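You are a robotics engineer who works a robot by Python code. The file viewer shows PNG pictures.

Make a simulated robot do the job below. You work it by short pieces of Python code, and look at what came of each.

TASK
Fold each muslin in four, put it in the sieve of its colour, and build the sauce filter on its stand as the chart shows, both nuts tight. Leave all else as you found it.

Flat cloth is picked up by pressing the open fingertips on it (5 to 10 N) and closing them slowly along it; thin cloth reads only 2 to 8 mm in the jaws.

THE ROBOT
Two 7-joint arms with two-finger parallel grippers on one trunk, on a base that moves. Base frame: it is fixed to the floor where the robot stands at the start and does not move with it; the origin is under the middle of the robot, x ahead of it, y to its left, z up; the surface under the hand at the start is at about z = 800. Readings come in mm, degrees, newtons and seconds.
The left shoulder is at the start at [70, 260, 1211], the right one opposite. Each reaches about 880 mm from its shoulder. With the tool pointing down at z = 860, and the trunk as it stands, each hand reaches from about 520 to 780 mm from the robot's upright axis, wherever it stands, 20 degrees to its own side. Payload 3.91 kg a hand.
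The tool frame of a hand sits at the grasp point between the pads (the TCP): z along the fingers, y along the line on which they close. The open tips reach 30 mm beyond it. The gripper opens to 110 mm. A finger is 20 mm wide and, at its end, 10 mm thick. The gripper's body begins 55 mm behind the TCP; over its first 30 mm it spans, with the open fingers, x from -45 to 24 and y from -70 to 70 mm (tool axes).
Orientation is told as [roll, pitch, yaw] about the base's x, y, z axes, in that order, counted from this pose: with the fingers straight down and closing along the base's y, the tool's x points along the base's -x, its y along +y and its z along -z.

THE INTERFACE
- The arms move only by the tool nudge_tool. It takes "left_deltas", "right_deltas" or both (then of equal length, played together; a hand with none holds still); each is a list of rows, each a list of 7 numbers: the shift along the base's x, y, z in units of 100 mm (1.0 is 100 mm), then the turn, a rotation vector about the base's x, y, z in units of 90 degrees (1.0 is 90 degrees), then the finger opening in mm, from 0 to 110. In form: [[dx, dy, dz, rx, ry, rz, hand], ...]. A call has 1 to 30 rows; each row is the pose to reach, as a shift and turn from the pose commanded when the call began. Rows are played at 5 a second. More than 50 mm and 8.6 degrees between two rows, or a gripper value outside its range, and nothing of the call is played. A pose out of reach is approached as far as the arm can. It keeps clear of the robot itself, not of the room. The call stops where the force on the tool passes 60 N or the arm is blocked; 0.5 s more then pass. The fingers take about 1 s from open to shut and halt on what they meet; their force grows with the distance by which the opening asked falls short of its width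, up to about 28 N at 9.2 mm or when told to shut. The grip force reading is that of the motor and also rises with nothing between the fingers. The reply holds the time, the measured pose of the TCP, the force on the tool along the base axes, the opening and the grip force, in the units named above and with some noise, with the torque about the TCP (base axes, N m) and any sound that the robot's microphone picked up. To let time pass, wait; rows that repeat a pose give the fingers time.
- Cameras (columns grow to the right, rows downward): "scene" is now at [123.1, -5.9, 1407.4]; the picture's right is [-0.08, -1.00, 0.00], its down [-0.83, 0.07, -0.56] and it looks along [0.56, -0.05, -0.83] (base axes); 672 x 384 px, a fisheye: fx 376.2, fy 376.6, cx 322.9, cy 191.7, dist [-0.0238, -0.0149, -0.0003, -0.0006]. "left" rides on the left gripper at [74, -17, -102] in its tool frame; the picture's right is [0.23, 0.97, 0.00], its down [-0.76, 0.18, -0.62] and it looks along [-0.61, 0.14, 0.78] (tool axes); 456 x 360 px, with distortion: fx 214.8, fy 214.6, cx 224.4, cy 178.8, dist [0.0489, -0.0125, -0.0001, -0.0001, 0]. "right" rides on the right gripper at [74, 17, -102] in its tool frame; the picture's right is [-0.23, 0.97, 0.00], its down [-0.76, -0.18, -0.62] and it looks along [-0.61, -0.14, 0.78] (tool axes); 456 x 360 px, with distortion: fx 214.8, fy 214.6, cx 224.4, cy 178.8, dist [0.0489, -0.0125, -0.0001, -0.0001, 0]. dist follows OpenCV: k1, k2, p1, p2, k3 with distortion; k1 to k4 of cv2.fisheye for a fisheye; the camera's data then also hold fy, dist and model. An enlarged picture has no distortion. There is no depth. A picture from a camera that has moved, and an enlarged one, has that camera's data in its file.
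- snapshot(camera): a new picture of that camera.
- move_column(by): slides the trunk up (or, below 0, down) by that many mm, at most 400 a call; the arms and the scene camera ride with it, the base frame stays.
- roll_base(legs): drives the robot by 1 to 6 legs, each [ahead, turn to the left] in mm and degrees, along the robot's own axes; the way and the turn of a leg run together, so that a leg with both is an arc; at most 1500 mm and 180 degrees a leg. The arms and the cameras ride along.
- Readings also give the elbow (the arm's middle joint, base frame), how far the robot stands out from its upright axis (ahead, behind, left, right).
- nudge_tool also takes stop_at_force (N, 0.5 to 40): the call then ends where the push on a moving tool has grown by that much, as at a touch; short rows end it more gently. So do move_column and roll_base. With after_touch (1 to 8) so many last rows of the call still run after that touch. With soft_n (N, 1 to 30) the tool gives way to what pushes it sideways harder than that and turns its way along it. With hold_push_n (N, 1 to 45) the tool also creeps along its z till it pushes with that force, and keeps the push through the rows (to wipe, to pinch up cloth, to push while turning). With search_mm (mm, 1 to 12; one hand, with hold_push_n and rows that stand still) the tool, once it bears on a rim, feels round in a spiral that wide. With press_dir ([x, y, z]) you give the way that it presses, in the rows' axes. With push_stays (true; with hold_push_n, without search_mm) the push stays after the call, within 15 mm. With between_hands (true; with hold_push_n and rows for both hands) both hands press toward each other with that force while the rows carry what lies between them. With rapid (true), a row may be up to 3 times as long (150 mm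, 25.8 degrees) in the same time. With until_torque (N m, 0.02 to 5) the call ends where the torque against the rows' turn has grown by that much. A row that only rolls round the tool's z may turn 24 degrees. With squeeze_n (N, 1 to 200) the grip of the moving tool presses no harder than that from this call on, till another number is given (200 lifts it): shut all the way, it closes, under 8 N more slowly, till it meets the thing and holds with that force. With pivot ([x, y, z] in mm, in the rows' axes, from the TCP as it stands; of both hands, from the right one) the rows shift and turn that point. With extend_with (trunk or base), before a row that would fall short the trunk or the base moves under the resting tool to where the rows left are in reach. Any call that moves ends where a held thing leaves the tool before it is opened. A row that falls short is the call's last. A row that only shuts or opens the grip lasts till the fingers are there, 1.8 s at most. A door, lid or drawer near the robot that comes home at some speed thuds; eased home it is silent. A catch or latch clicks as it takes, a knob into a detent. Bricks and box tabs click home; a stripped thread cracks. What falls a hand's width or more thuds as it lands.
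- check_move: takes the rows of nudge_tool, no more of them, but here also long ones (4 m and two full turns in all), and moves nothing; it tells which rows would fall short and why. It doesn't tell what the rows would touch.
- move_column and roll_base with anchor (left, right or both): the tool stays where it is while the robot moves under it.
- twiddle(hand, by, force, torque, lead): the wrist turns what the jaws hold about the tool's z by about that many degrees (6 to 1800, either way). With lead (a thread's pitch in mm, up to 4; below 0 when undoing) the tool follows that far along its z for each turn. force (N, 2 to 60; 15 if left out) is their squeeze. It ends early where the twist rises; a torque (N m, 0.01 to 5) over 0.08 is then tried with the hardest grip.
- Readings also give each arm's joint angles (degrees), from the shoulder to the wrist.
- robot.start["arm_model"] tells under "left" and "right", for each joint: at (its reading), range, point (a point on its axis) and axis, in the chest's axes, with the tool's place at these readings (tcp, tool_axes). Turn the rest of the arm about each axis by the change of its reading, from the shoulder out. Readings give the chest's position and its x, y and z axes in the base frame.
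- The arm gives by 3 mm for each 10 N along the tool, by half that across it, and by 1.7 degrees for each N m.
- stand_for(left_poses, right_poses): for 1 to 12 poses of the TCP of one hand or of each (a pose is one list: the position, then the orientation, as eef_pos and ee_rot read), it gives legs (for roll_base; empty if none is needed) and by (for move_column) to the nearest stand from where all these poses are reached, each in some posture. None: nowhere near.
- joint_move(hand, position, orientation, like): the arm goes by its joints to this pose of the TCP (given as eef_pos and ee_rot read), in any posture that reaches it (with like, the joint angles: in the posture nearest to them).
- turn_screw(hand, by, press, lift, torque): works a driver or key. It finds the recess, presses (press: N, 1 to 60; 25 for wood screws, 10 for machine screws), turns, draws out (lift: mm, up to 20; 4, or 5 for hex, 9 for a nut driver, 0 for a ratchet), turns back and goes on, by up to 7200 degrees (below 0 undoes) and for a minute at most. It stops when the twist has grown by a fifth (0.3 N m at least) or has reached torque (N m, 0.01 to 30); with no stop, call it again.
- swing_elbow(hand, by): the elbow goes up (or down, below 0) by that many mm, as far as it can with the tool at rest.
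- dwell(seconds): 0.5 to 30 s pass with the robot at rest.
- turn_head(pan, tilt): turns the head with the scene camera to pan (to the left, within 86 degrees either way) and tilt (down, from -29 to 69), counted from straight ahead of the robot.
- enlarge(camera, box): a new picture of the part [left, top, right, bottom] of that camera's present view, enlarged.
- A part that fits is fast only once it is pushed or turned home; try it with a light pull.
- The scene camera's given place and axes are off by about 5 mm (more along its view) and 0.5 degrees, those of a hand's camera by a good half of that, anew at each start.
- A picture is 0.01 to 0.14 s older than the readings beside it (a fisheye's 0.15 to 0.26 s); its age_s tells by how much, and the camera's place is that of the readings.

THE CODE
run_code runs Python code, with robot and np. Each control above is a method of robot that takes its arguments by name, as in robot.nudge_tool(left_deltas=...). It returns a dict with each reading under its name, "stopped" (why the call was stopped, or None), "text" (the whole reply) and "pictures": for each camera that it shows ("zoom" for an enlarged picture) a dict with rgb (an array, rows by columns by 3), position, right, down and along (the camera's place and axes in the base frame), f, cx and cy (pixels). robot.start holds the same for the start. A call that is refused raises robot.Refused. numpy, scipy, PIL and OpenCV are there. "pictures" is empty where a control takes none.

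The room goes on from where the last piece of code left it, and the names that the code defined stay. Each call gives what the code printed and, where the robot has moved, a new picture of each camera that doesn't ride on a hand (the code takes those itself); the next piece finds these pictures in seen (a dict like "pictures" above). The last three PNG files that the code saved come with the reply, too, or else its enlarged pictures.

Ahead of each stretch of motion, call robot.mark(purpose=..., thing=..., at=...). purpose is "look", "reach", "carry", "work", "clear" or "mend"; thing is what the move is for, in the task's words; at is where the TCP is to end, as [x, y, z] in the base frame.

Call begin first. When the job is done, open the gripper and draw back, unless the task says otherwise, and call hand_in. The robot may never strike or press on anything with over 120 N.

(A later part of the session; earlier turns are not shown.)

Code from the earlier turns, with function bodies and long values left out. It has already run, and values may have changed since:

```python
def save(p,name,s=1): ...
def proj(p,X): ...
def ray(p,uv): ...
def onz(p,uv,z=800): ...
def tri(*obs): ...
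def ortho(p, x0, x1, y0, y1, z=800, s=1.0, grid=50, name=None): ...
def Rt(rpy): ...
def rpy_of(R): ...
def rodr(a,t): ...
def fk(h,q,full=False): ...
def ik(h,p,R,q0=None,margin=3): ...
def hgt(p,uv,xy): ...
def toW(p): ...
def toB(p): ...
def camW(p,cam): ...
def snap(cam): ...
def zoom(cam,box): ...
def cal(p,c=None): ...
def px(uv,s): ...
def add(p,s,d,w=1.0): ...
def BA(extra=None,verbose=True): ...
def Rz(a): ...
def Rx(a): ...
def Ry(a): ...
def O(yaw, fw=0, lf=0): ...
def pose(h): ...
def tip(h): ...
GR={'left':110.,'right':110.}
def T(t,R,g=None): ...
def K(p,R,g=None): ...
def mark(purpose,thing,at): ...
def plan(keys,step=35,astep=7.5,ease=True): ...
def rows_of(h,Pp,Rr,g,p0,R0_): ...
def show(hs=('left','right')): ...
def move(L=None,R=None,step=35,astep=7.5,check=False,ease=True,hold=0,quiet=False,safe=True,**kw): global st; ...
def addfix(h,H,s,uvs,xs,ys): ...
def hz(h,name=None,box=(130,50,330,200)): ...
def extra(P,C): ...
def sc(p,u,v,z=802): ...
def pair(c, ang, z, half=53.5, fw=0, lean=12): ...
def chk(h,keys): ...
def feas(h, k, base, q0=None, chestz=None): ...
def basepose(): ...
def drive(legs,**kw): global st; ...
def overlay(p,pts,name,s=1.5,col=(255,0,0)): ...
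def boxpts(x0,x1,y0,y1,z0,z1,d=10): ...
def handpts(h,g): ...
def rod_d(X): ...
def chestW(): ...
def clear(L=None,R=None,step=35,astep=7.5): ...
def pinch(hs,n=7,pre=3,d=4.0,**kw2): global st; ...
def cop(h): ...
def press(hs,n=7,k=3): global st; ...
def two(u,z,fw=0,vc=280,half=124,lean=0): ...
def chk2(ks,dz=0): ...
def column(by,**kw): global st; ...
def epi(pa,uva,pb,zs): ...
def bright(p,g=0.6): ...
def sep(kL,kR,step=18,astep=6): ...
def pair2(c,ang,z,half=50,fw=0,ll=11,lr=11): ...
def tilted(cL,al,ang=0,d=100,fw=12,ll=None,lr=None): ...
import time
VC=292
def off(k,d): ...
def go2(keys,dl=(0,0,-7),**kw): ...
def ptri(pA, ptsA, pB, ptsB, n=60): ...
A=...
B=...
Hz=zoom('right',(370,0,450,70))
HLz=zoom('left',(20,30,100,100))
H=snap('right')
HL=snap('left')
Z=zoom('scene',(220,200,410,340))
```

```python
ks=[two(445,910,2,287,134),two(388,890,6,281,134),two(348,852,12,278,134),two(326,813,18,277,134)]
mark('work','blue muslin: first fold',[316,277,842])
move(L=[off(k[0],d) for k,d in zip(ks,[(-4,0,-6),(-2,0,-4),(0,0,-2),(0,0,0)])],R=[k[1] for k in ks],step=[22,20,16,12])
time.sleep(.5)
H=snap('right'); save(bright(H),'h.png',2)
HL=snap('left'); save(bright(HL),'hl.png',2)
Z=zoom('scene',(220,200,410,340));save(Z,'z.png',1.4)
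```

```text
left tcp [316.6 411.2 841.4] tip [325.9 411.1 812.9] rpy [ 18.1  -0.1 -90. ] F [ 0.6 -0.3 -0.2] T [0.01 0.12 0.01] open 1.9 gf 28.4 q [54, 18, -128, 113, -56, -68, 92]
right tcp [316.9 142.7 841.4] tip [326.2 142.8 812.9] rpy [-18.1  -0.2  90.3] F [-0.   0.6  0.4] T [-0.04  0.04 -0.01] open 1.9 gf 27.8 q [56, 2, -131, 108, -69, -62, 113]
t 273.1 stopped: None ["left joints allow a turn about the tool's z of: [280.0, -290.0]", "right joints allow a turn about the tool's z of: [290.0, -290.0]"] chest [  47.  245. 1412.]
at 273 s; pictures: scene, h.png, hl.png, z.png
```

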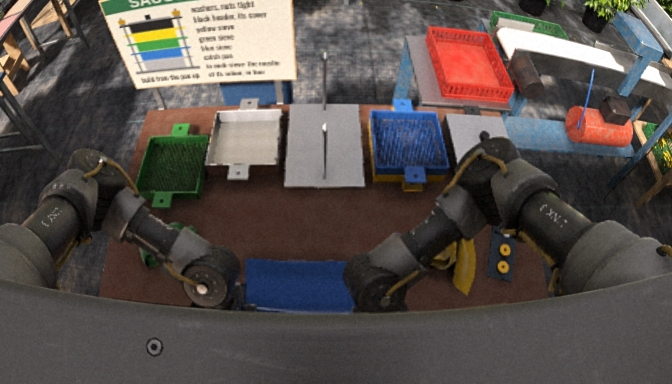

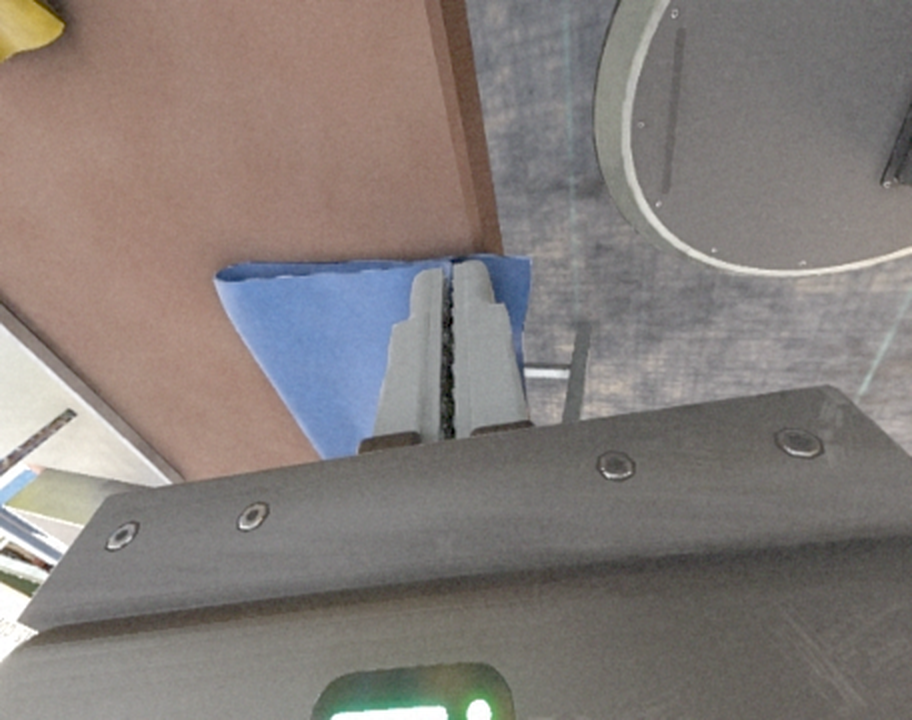

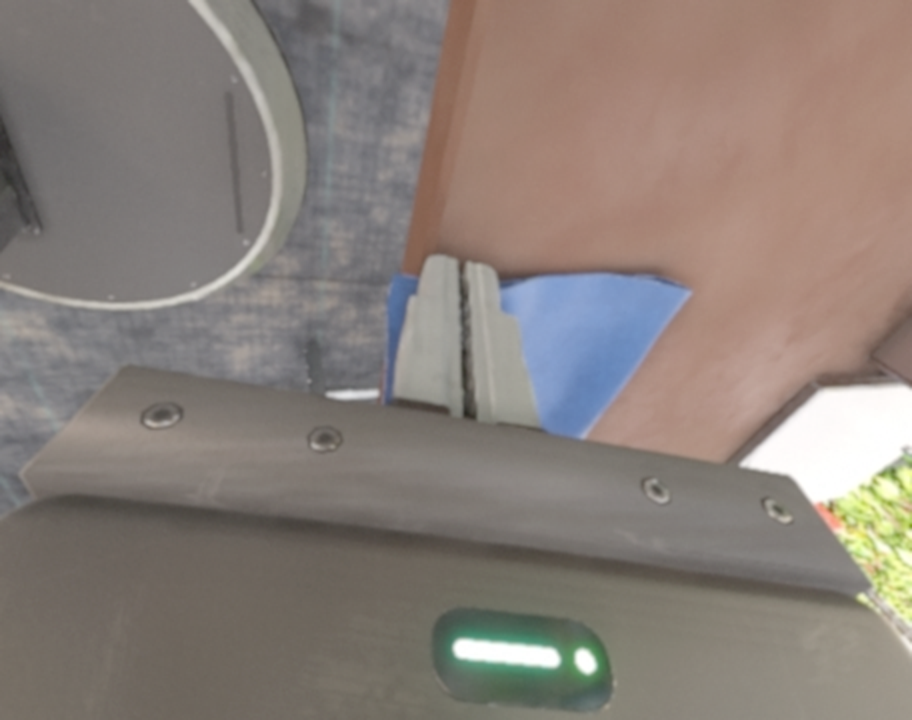

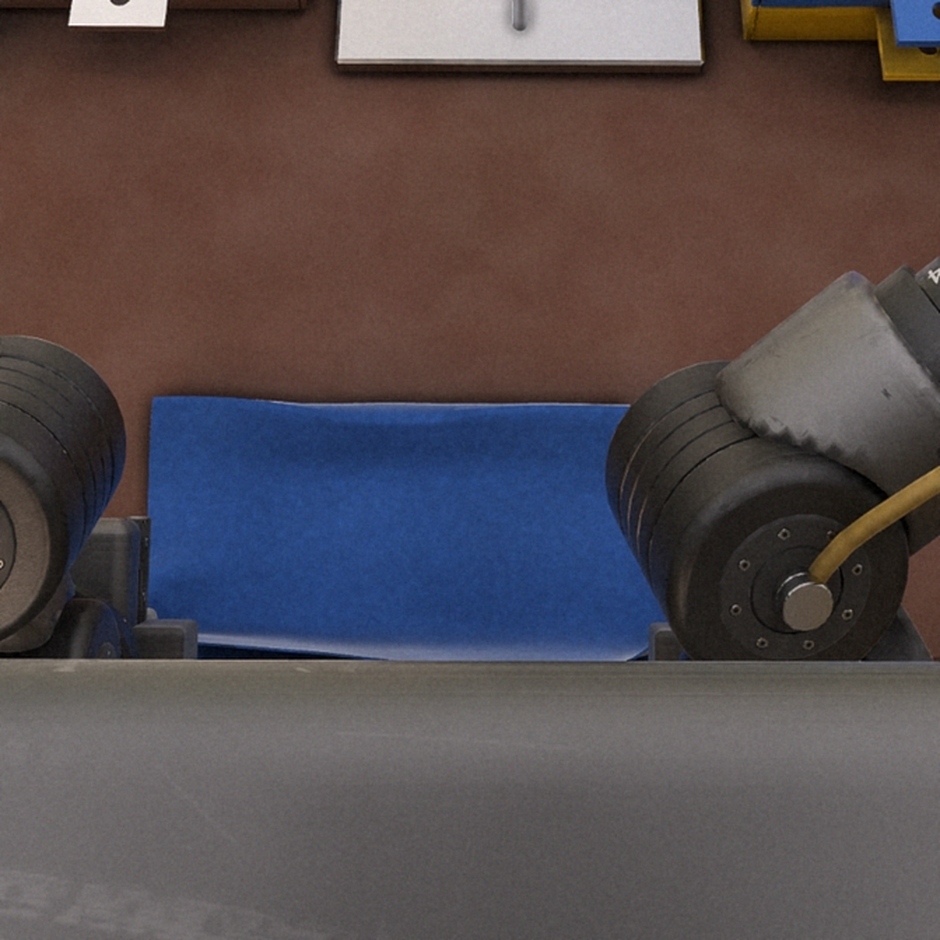

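```python
for z in (801,794):
    print(z,'R corner',onz(cal(H),px((529,257),2),z).round(1),'L corner',onz(cal(HL),px((392,274),2),z).round(1))
print('edge',onz(cal(H),px((478,250),2),801).round(1),onz(cal(HL),px((425,250),2),801).round(1))
print('fold R',onz(cal(H),px((215,277),2),808).round(1),'fold L',tri((cal(HL),px((692,292),2)),(cal(Z),px((153,397),1.4))))
Hz=zoom('right',(190,100,290,180)); save(bright(Hz),'h.png',2)
HLz=zoom('left',(180,100,280,180)); save(bright(HLz),'hl.png',2)
```

```text
801 R corner [302.5 137.9 801. ] L corner [306.  407.1 801. ]
794 R corner [304.1 141.6 794. ] L corner [308.1 403.  794. ]
edge [319.4 134.2 801. ] [316.5 417.5 801. ]
fold R [436.3 135.9 808. ] fold L (array([438.1, 414.1, 815.4]), [0.6, 0.6])
at 273 s; pictures: h.png, hl.png
```

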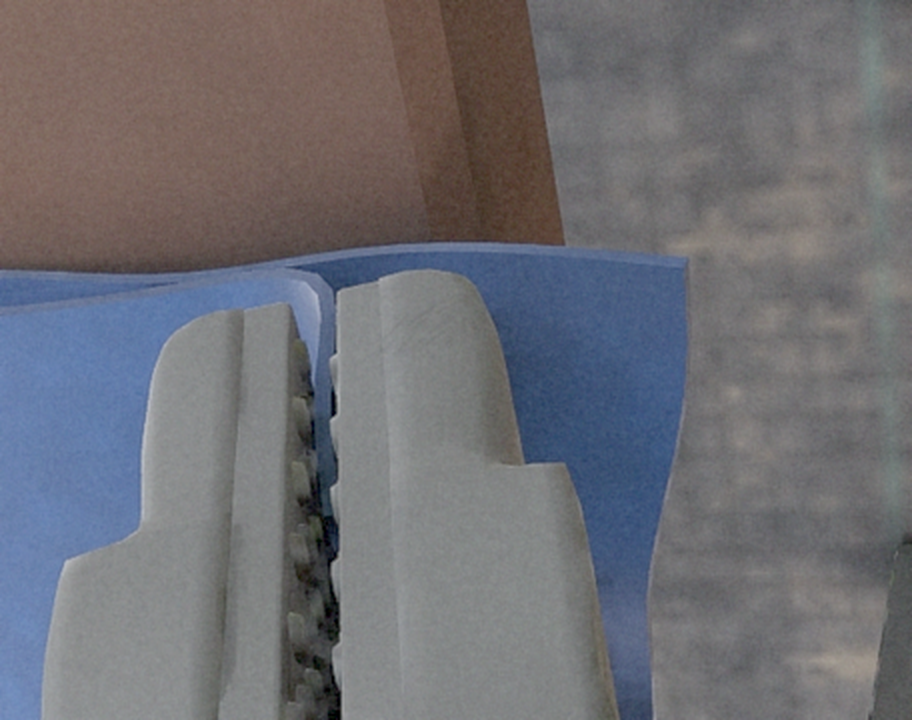

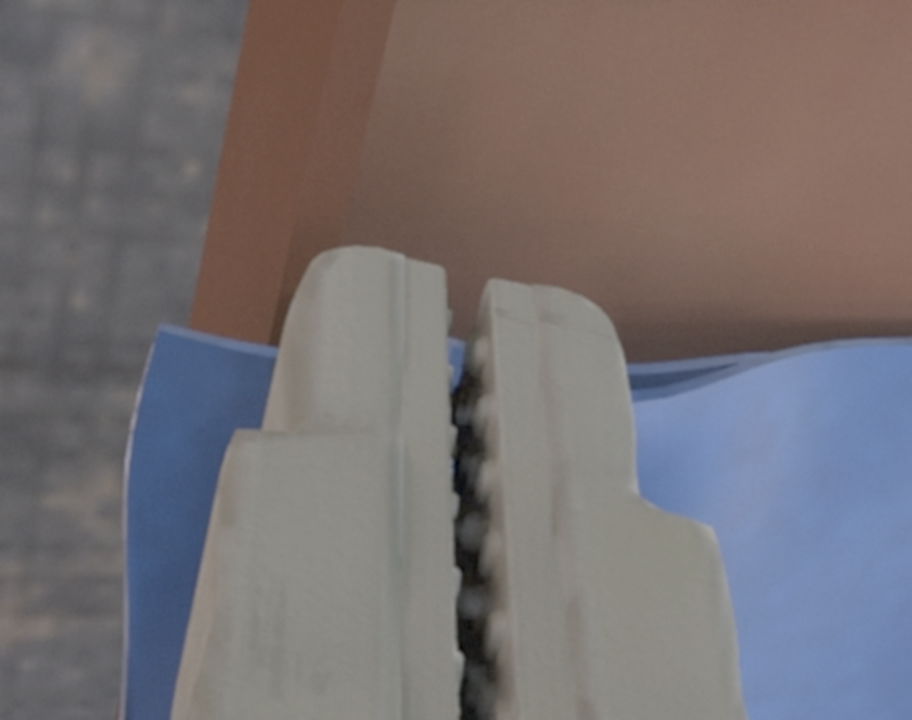

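```python
def Rflat(al,pitch=90): return Rz(al-90)@O(0,0,pitch)
relL=[T([323,411,811],O(-90,19),14),T([304,411,811],O(-90,19),18),T([298,405,850],O(-95,15),24)]
relR=[T([323,143,811],O(90,19),14),T([304,143,811],O(90,19),18),T([296,138,850],O(80,12,8),24)]
kL=relL+[T([370,290,900],O(-135,5,0),32),T([420,175,880],O(-170,0,2),36),T([424,154,850],O(-180,0,4),38)]
kR=relR+[T([290,110,865],O(35,0,35),30),T([282,105,830],Rz(-10)@O(0,0,68),34),T([284,112,800],Rflat(60,88),34)]
print(move(L=kL,R=kR,check=True))
print(move(L=kL+[T([424,154,802],O(-180,0,4),38)],R=kR+[T([308,160,800],Rflat(60,88),34)],check=True))
out,N=plan({'left':kL,'right':kR})
for i in range(N):
    XL=handpts('left',out['left'][2][i])@out['left'][1][i].as_matrix().T+out['left'][0][i]
    XR=handpts('right',out['right'][2][i])@out['right'][1][i].as_matrix().T+out['right'][0][i]
    m=XR[:,0]>315
    print(i,round(np.linalg.norm(XL[:,None]-XR[None],axis=2).min()),round(XR[m,2].min()) if m.any() else None,end=' | ')
```

```text
23 rows: every row is in reach
True
24 rows: left hand would fall short: row 23, 24 (row 23: the arm would meet the robot's body; short by 17.0 mm and 0.0 degrees; the last pose is in reach with the trunk moved by -50.0 mm; with extend_with the robot looks for a place from which the rows are in reach)
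False
0 149 813 | 1 157 824 | 2 172 848 | 3 179 854 | 4 175 856 | 5 169 857 | 6 162 859 | 7 155 859 | 8 148 859 | 9 142 870 | 10 136 868 | 11 132 866 | 12 128 881 | 13 124 870 | 14 120 857 | 15 118 839 | 16 118 858 | 17 119 841 | 18 124 None | 19 126 None | 20 125 None | 21 124 None | 22 124 None |
at 273 s; pictures: scene
```

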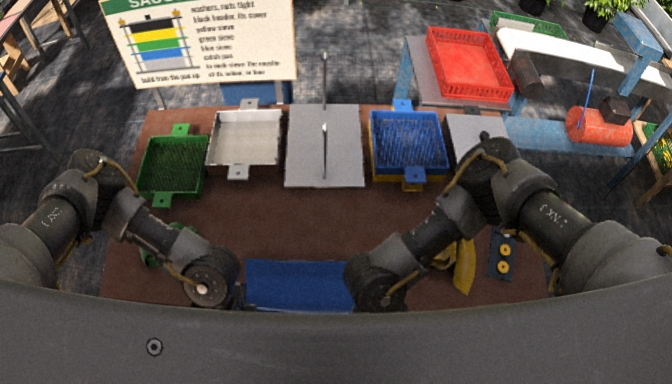

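```python
def pr(c,ang,z,half=56,fw=0,ll=5,lr=20,dz=-8):
    kl,kr=pair2(c,ang,z,half,fw,ll,lr);return off(kl,[0,0,dz]),kr
pre=[(T([424,154,850],O(-180,0,4)),T([284,112,800],Rflat(60,88))),(T([424,154,802],O(-180,0,4)),T([308,160,800],Rflat(60,88)))]
lift=[(T([424,170,850],O(-180,0,4)),T([310,165,852],Rz(-24)@O(0,0,70))),pr([385,215],-88,930,fw=-15),pr([420,255],-80,1020,fw=-5),pr([455,265],-55,1095),pr([475,245],-25,1135),pr([485,215],0,1145),pr([490,200],20,1145)]
for dz in (-60,-100):
    via=[(T([370,290,900],O(-135,5,0)),T([290,110,865],O(35,0,35)))]
    print(dz,chk2(via+pre+lift,dz))
# sieve centre in the lay-in station's own frame
print((np.array([668,24,0])-[169,223,0])@Rz(-20))
```

```text
-60 right hand would fall short: row 5, 6, 7, 8 (row 5: the arm can't take that pose from this posture; short by 27.0 mm and 14.0 degrees; another posture of the arm reaches the last pose; with extend_with the robot looks for a place from which the rows are in reach)
-100 right hand would fall short: row 5, 6, 7, 8, 9 (row 5: joint 3, 4, 7 at its end (1 is at the shoulder); short by 29.0 mm and 15.0 degrees; another posture of the arm reaches the last pose; with extend_with the robot looks for a place from which the rows are in reach)
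[536.96862629 -16.33078002   0.        ]
at 273 s; pictures: scene
```

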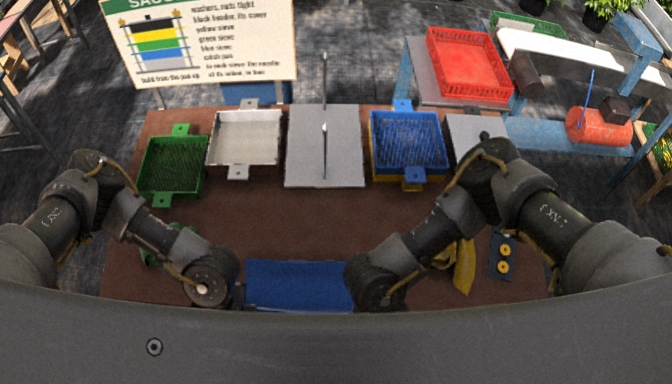

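```python
def pr(c,ang,z,half=56,fl=0,fr=0,ll=5,lr=20,dz=-8):
    Z=Rz(ang);c=np.array([c[0],c[1],z],float)
    return T(c+Z@[0,half,0]+[0,0,dz],Z@O(-90,fl,-ll)),T(c-Z@[0,half,0],Z@O(90,fr,lr))
lift=[pr([368,168],-88,840,57,-5,-80,2,30,0),pr([395,195],-72,905,56,-8,-62,4,28),pr([435,225],-50,980,56,-8,-42,5,25),pr([475,235],-28,1060,56,-4,-22,5,22),pr([510,225],-5,1120,56,0,-6),pr([540,222],15,1145)]
for dz in (-60,-100):
    print(dz,chk2(via+pre+lift,dz))
for k in lift:
    XL=handpts('left',4)@k[0][1].T+k[0][0];XR=handpts('right',4)@k[1][1].T+k[1][0]
    print(round(np.linalg.norm(XL[:,None]-XR[None],axis=2).min()),end=' ')
```

```text
-60 every row is in reach
-100 every row is in reach
91 72 65 60 57 57
at 273 s; pictures: scene
```

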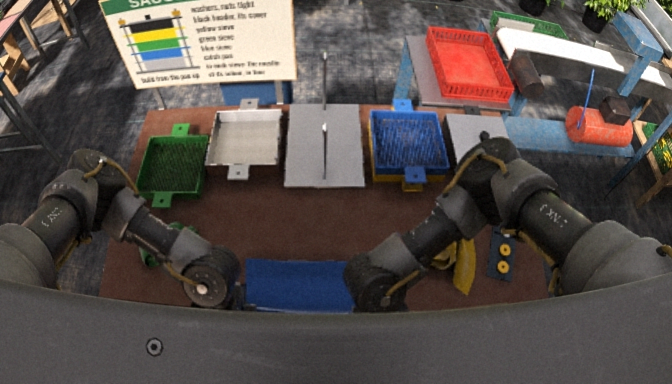

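```python
mark('clear','blue muslin: let go of the first fold',[290,277,880])
move(L=relL,R=relR,step=[4,7,22],quiet=True)
H=snap('right'); save(bright(H),'h0.png',2)
HL=snap('left'); save(bright(HL),'hl0.png',2)
kL=[T([370,290,925],O(-135,5,0),32),T([420,175,955],O(-170,0,2),36),T([424,156,960],O(-180,0,4),38)]
kR=[T([290,112,895],O(35,0,40),30),T([282,105,905],Rz(-10)@O(0,0,70),34),T([284,112,902],Rflat(60,88),34)]
print(move(L=kL,R=kR,check=True))
```

```text
20 rows: every row is in reach
True
at 275 s; pictures: scene, h0.png, hl0.png
```

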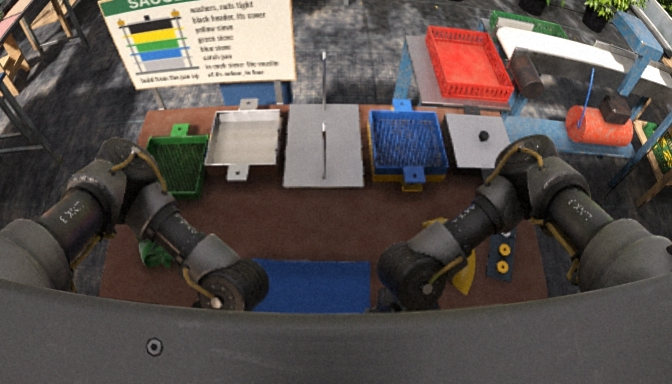

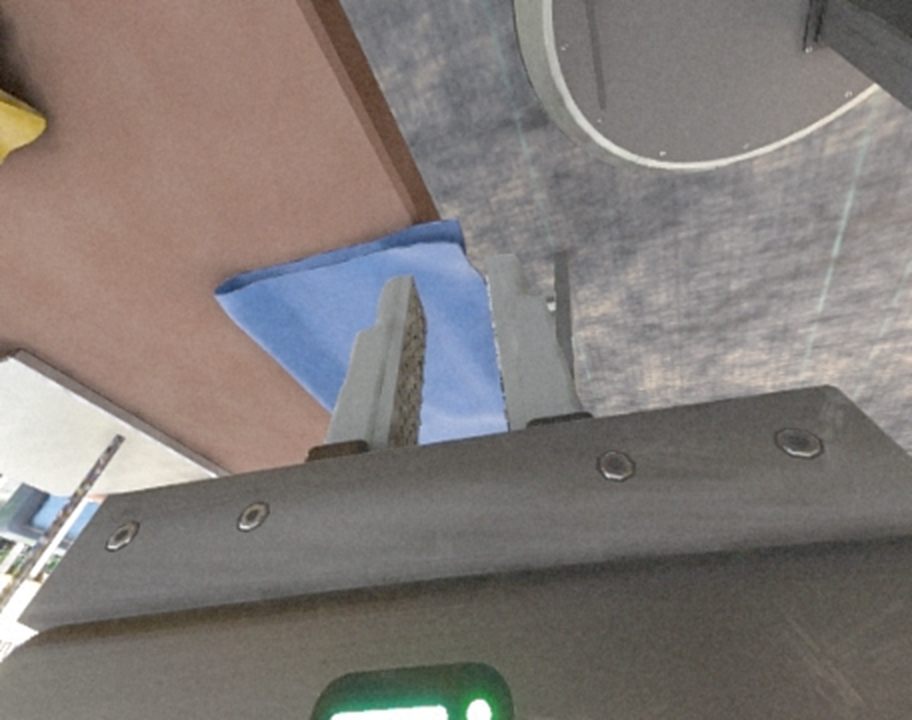

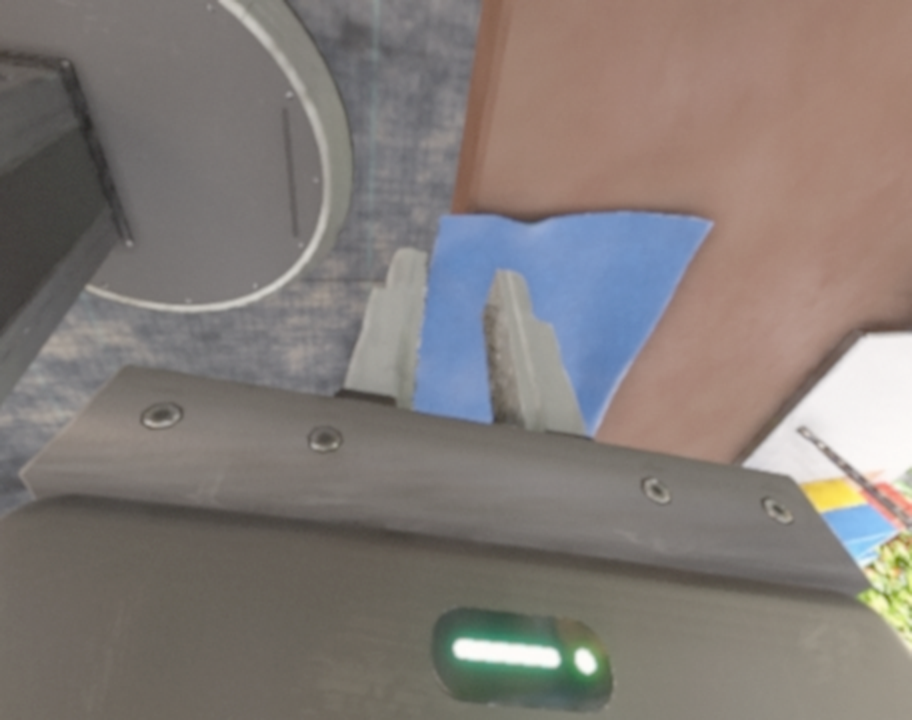

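```python
H0=H
mark('reach','blue muslin: right end of the strip',[300,140,800])
move(L=kL,R=kR,quiet=True)
H1=snap('right')
column(-100);show()
H=snap('right'); save(bright(H),'h.png',2)
HL=snap('left'); save(bright(HL),'hl.png',2)
Hz=zoom('right',(150,60,300,180)); save(bright(Hz),'hz.png',2)
```

```text
chest [  46.  244. 1312.] None
left tcp [423.5 153.2 890.6] tip [423.5 155.4 860.7] rpy [ -4.2   0.  179.9] F [ 0.7  0.1 -0.3] T [-0.    0.09  0.  ] open 38.9 gf 0.0 q [84, -22, -118, 83, -67, -1, 16]
right tcp [269.3  85.5 803.9] tip [284.2 111.5 802.7] rpy [ 87.7  -0.3 -29.9] F [0.6 3.2 1.5] T [-0.2   0.11 -0.16] open 31.9 gf 0.1 q [7, 47, -100, 94, 45, 32, 118]
t 281.7 stopped: None [] chest [  46.  244. 1312.]
at 282 s; pictures: scene, h.png, hl.png, hz.png
```

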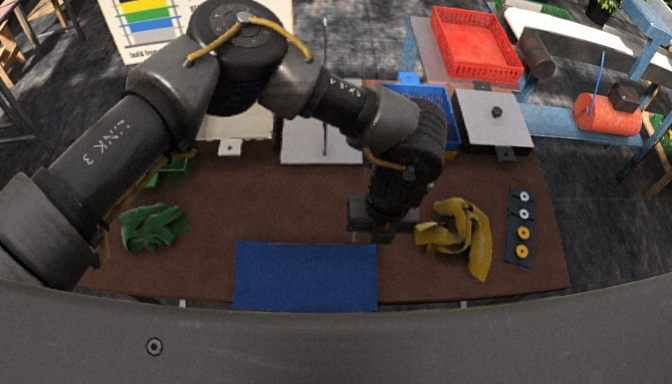

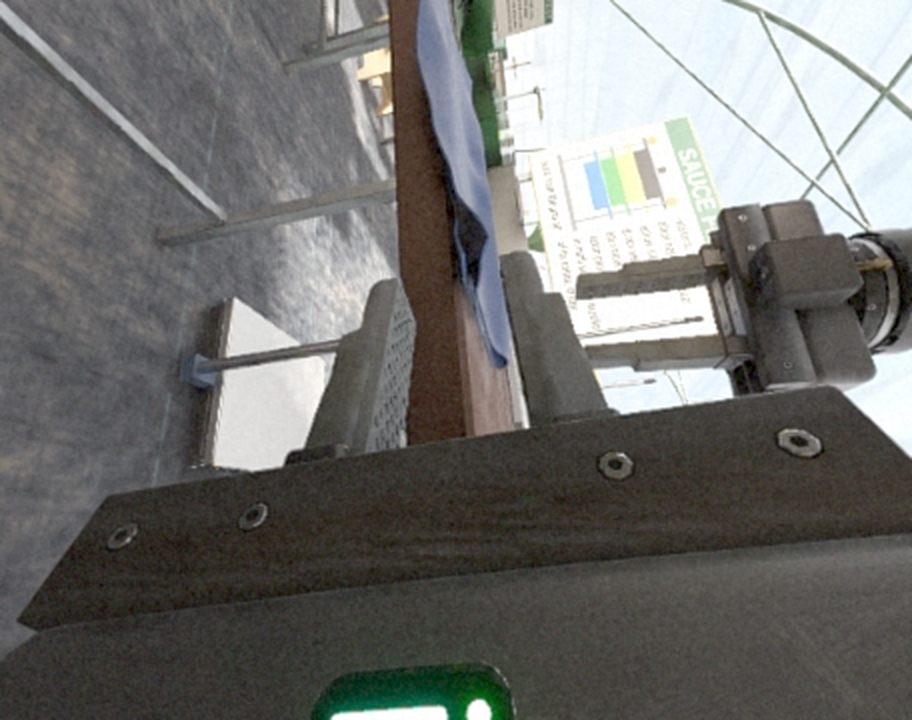

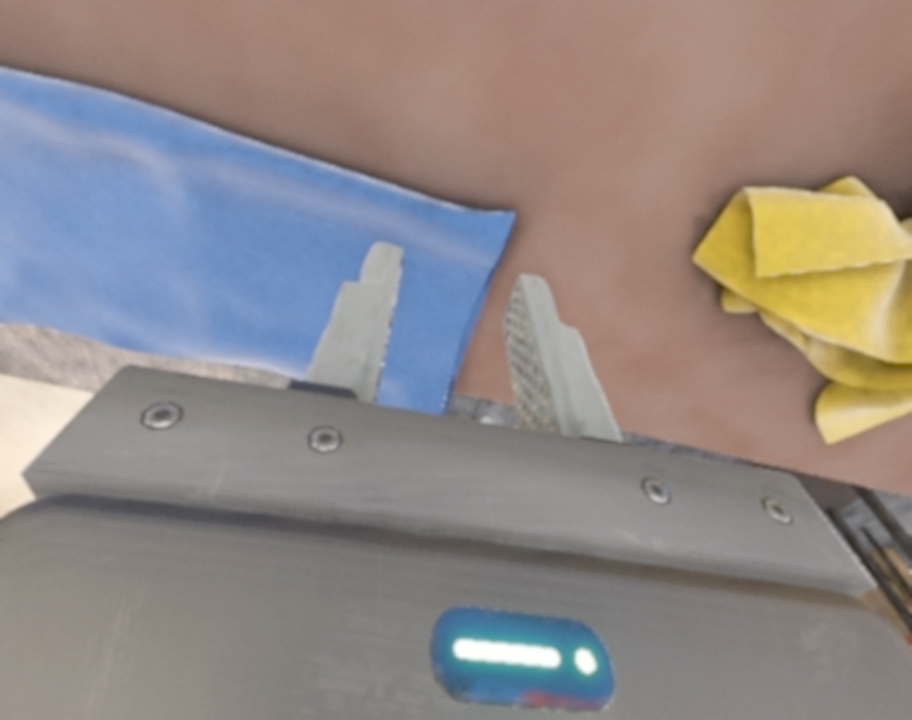

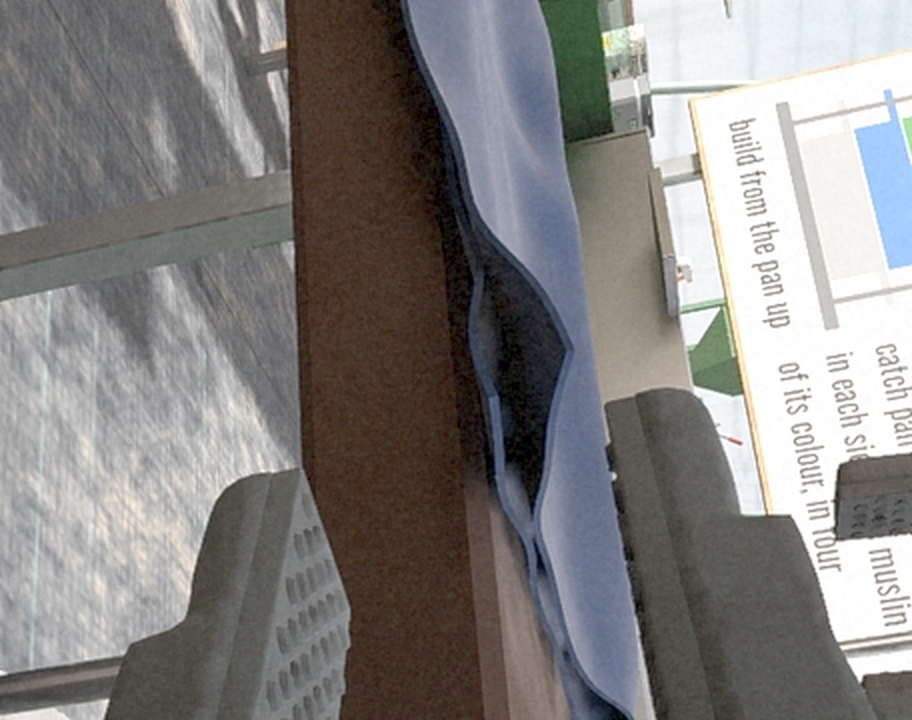

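```python
print('bottom',tri((cal(Hz),px((494,397),2)),(cal(H0),px((457,221),2))))
print('top',tri((cal(Hz),px((571,349),2)),(cal(H0),px((462,243),2))))
Z=zoom('scene',(330,220,430,320));save(Z,'z.png',1.4)
# lower edge of the table's face: line seen in H0 and Hz
print(ptri(cal(Hz),[px(q,2) for q in [(292,100),(297,300),(301,440)]],cal(H0),[px(q,2) for q in [(340,0),(440,215),(520,387),(600,560)]]).round(1))
print(ptri(cal(Hz),[px(q,2) for q in [(452,340),(466,500),(480,700)]],cal(H0),[px(q,2) for q in [(311,0),(421,218),(510,395),(590,555)]]).round(1))
print('fold end',onz(cal(HL),px((514,212),2),812).round(1),[onz(cal(HL),px(q,2),803).round(1) for q in [(489,285),(467,350),(443,410)]])
save(bright(H1),'h.png',2)
```

```text
bottom (array([301. , 137.9, 805.3]), [0.6, 0.6])
top (array([298.9, 141.5, 816.1]), [0.7, 0.7])
[[3.192e+02 2.168e+02 7.737e+02 0.000e+00]
 [3.191e+02 1.749e+02 7.733e+02 0.000e+00]
 [3.193e+02 1.493e+02 7.731e+02 3.000e-01]]
[[3.179e+02 1.603e+02 7.976e+02 2.000e-01]
 [3.179e+02 1.329e+02 7.976e+02 0.000e+00]
 [3.181e+02 1.023e+02 7.970e+02 1.000e-01]]
fold end [436.5 136.  812. ] [array([395.7, 135. , 803. ]), array([353. , 135.2, 803. ]), array([302.4, 137.8, 803. ])]
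at 282 s; pictures: z.png, h.png
```

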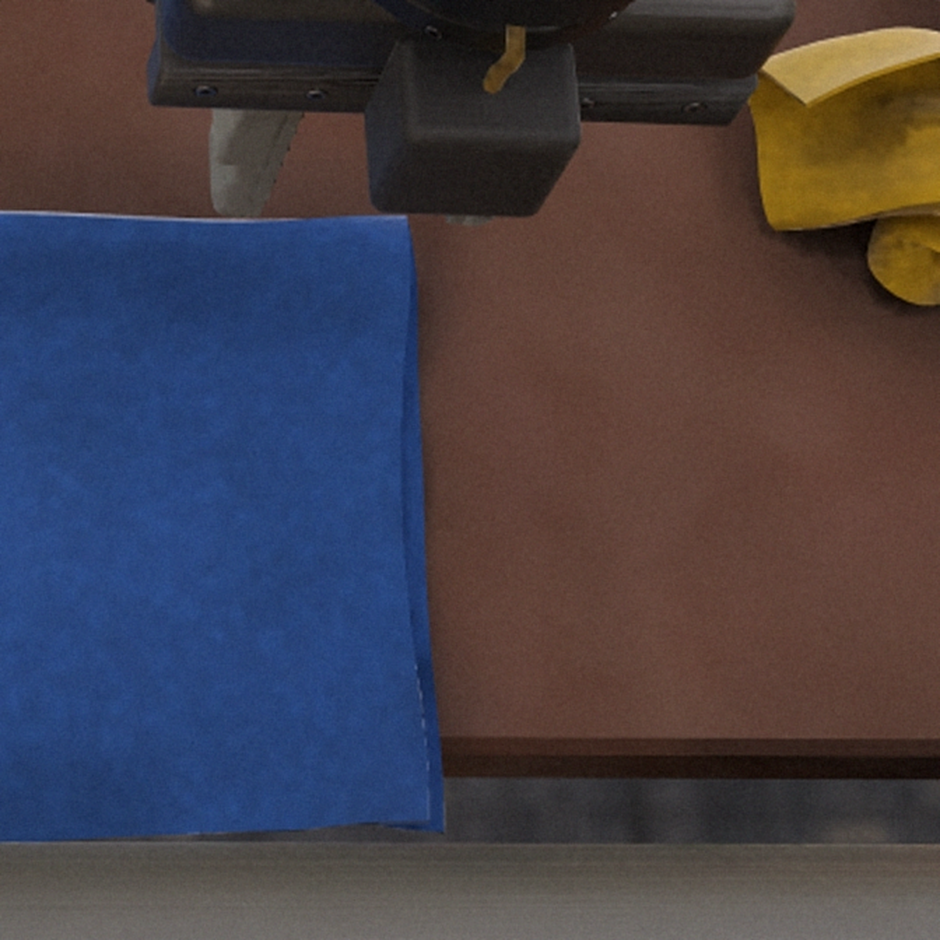

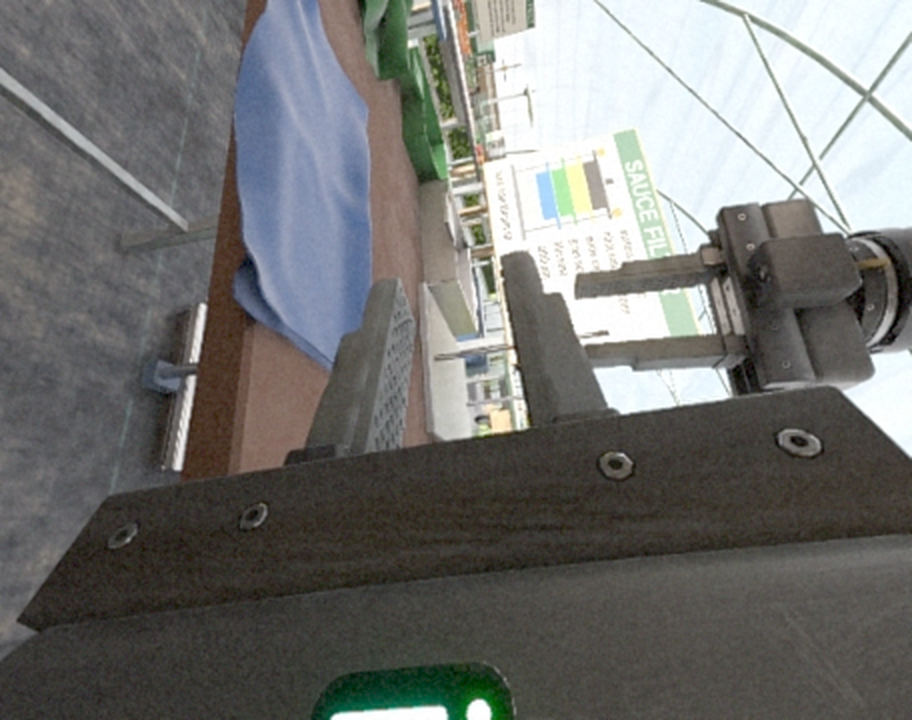

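```python
mark('reach','blue muslin: both open corners',[292,137,810])
move(R=[T([293,132,810],Rflat(60,89),34),T([307,163,810],Rflat(60,89),34)],L=[T([423,153,835],O(-180,0,4),38),T([423,152.5,812],O(-180,0,4),38)],step=[16,12])
Hz=zoom('right',(150,60,300,180)); save(bright(Hz),'hz.png',2)
HL=snap('left'); save(bright(HL),'hl.png',2)
Z=zoom('scene',(330,220,430,320));save(Z,'z.png',1.4)
```

```text
left tcp [423.2 149.8 841.2] tip [423.2 152.  811.3] rpy [ -4.2   0.  179.9] F [ 0.6  0.  -0.3] T [0.   0.09 0.01] open 38.9 gf 0.1 q [75, -22, -118, 74, -70, -7, 8]
right tcp [292.  136.9 810.1] tip [307.  162.9 809.7] rpy [ 89.2   0.6 -30. ] F [0.6 3.2 1.2] T [-0.15  0.09 -0.15] open 31.9 gf 0.1 q [9, 42, -100, 94, 42, 27, 117]
t 283.2 stopped: None ["left joints allow a turn about the tool's z of: [180.0, -170.0]", "right joints allow a turn about the tool's z of: [60.0, -300.0]"] chest [  46.  244. 1312.]
at 283 s; pictures: scene, hz.png, hl.png, z.png
```

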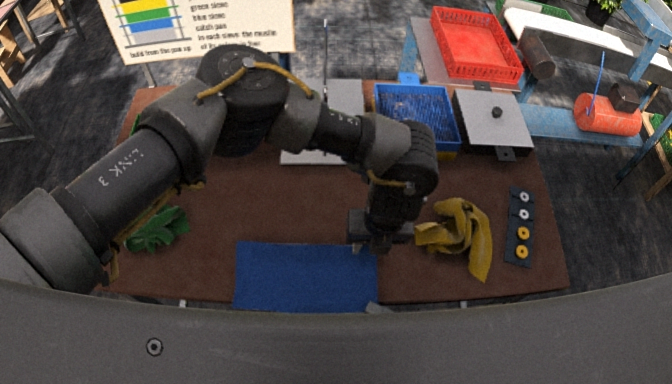

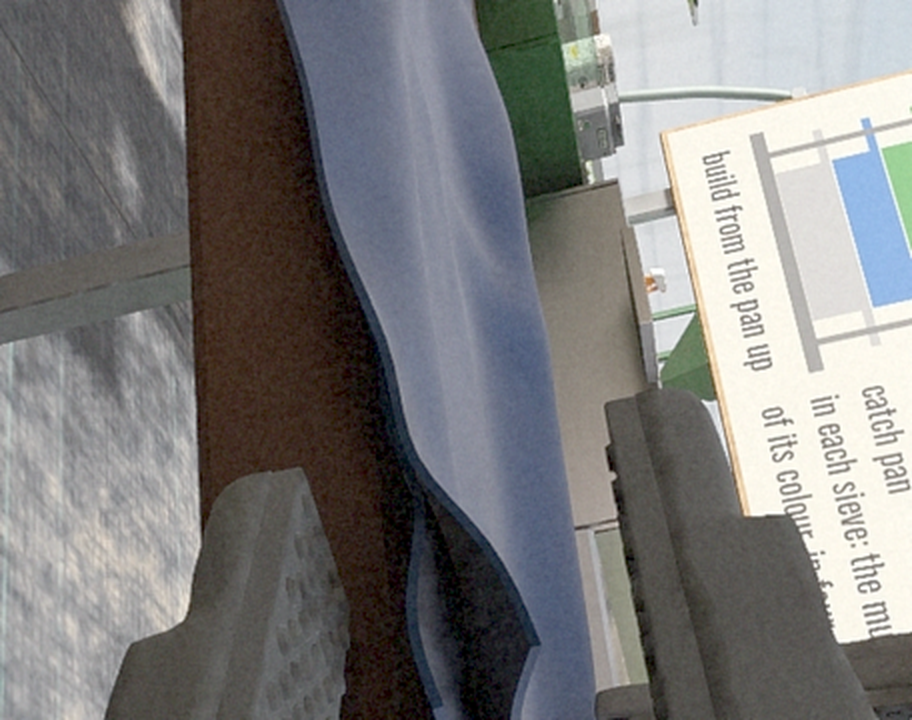

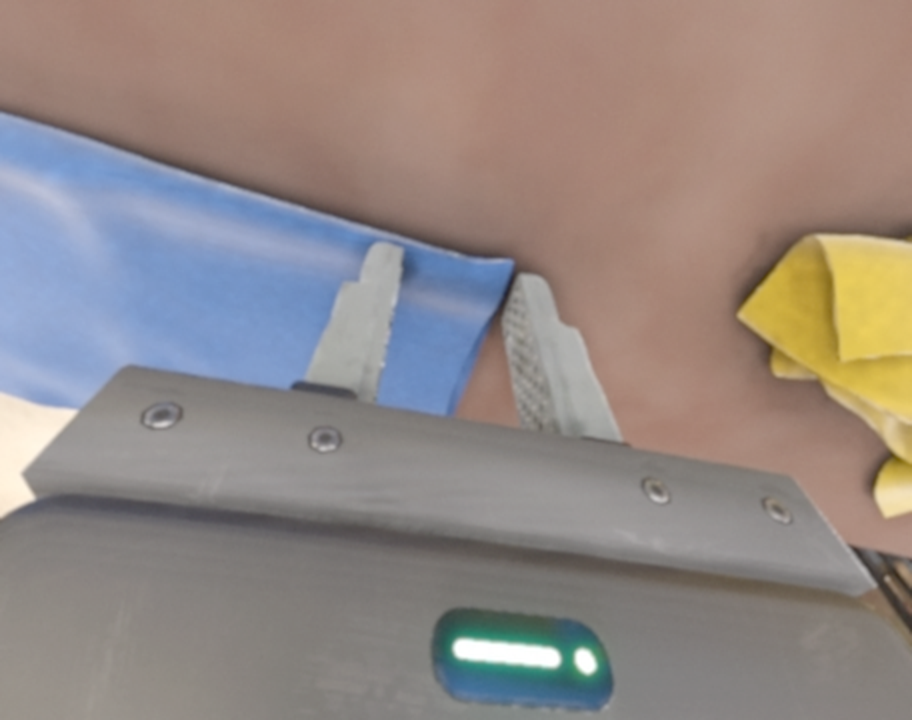

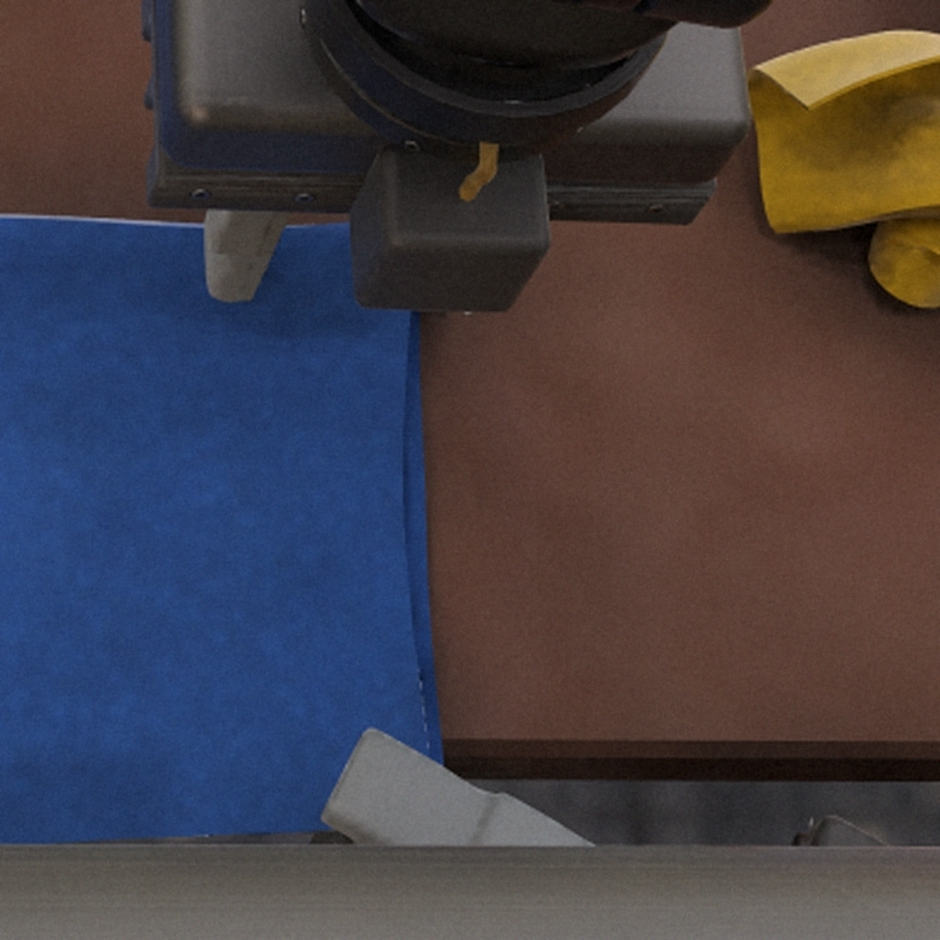

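```python
mark('reach','blue muslin: grip both open corners',pose('right')[0])
move(R=[K(*pose('right'),0)],ease=False,quiet=True);show(['right'])
mark('reach','blue muslin: pinch the fold end',[423,150,833])
press(['left'],8,4)
```

```text
right tcp [292.1 136.7 810.1] tip [307.1 162.6 809.7] rpy [ 89.2   0.6 -30. ] F [0.9 3.1 1.4] T [-0.15  0.07 -0.11] open 2.5 gf 27.7 q [9, 42, -99, 94, 42, 27, 117]
t 283.9 stopped: None ["right joints allow a turn about the tool's z of: [60.0, -300.0]"] chest [  47.  244. 1312.]
left tcp [422.6 150.6 838. ] tip [422.8 152.9 808.1] rpy [ -4.5   0.3 179.8] F [0.6 0.2 7. ] T [ 0.28 -0.01  0.01] open 39.1 gf 1.0 q [74, -22, -118, 73, -70, -8, 8]
t 285.2 stopped: None ["left joints allow a turn about the tool's z of: [180.0, -170.0]"] chest [  46.  244. 1312.]
left Fz 7.0 cop along closing axis -36.5 across -1.4 y axis [-0.   -1.   -0.08]
at 285 s; pictures: scene
```

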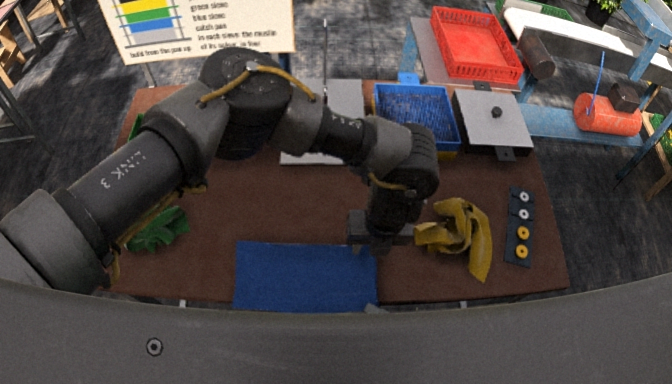

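```python
Hz=zoom('right',(190,95,270,165)); save(bright(Hz),'hz.png',2)
HLz=zoom('left',(170,90,300,190)); save(bright(HLz),'hl.png',2)
H=snap('right'); save(bright(H),'h.png',2)
```

```text
at 285 s; pictures: hz.png, hl.png, h.png
```

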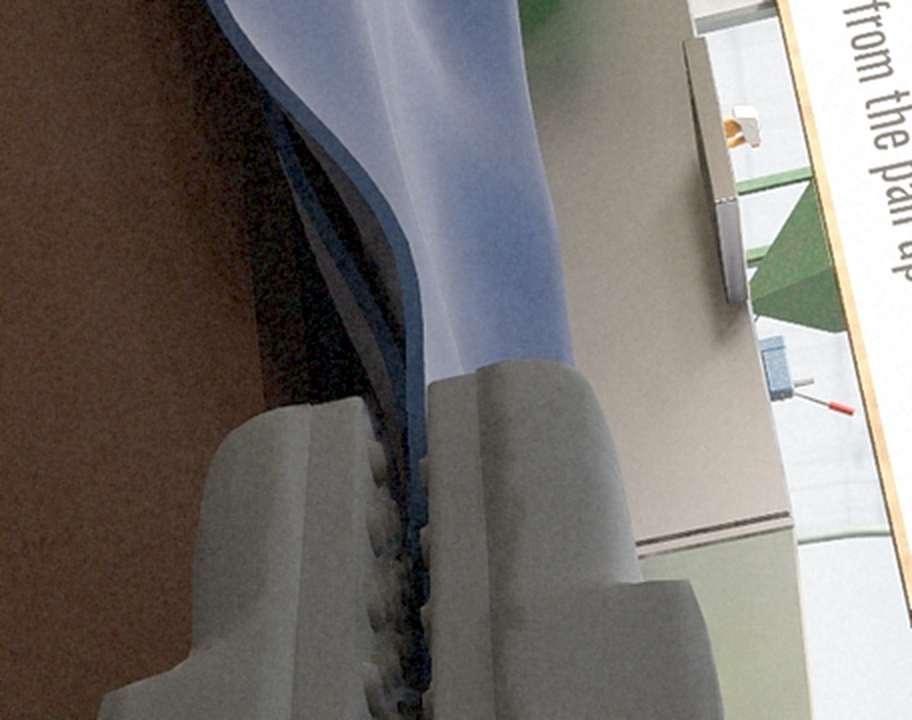

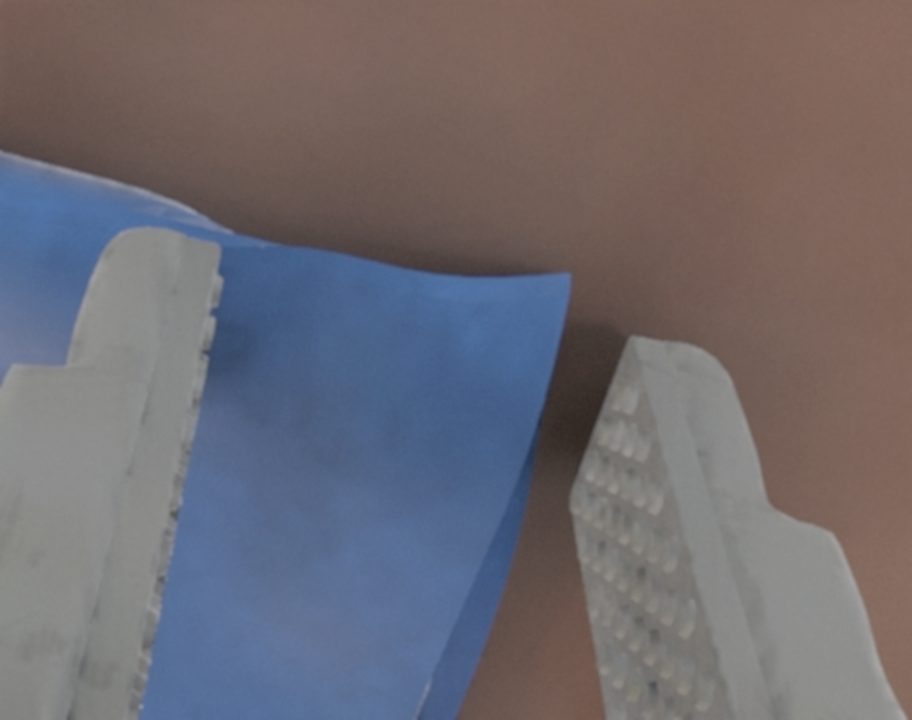

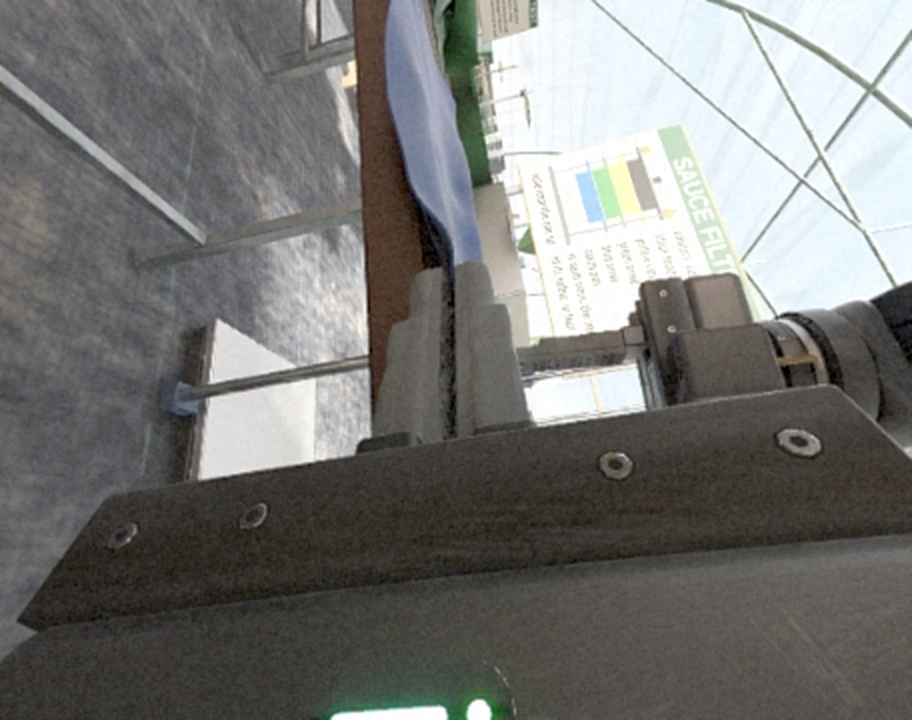

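```python
k=T([422.8,153.2,806.2],O(-180,0,9))
move(L=[k],ease=False,astep=2.5)
cop('left')
```

```text
left tcp [423.3 149.5 833.7] tip [423.1 154.  804. ] rpy [  -8.5   -0.4 -179.8] F [0.6 0.3 4. ] T [-0.07  0.01  0.03] open 35.3 gf 0.0 q [67, -23, -109, 63, -81, -14, 0]
t 286.9 stopped: None ["left joints allow a turn about the tool's z of: [170.0, -170.0]"] chest [  46.  244. 1313.]
left Fz 4.0 cop along closing axis 23.2 across -6.7 y axis [ 0.   -0.99 -0.15]
at 287 s; pictures: scene
```

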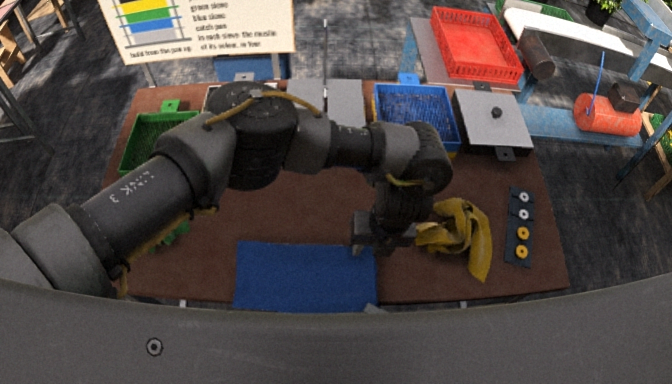

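```python
rv=toB(np.array([-2.2,0,0]))/90
gs=[36,36,36,32,28,24,20,16,12,8,0]
rows=[[0,0,0,*[float(x) for x in rv*(0.5 if i==0 else 1)],float(g)] for i,g in enumerate(gs)]
st=robot.nudge_tool(left_deltas=rows,hold_push_n=8,pivot=[0,0,-30]);GR['left']=0.
show(['left'])
HLz=zoom('left',(170,90,300,190)); save(bright(HLz),'hl.png',2)
Z=zoom('scene',(330,220,430,320));save(Z,'z.png',1.4)
```

```text
left tcp [422.6 148.8 831.3] tip [422.2 152.1 801.5] rpy [ -6.2  -0.6 179.9] F [ 1.  -1.3  8.2] T [-0.13  0.08  0.02] open 8.0 gf 17.7 q [67, -21, -108, 66, -79, -15, 0]
t 290.7 stopped: None ["left joints allow a turn about the tool's z of: [170.0, -170.0]"] chest [  46.  244. 1313.]
at 291 s; pictures: scene, hl.png, z.png
```

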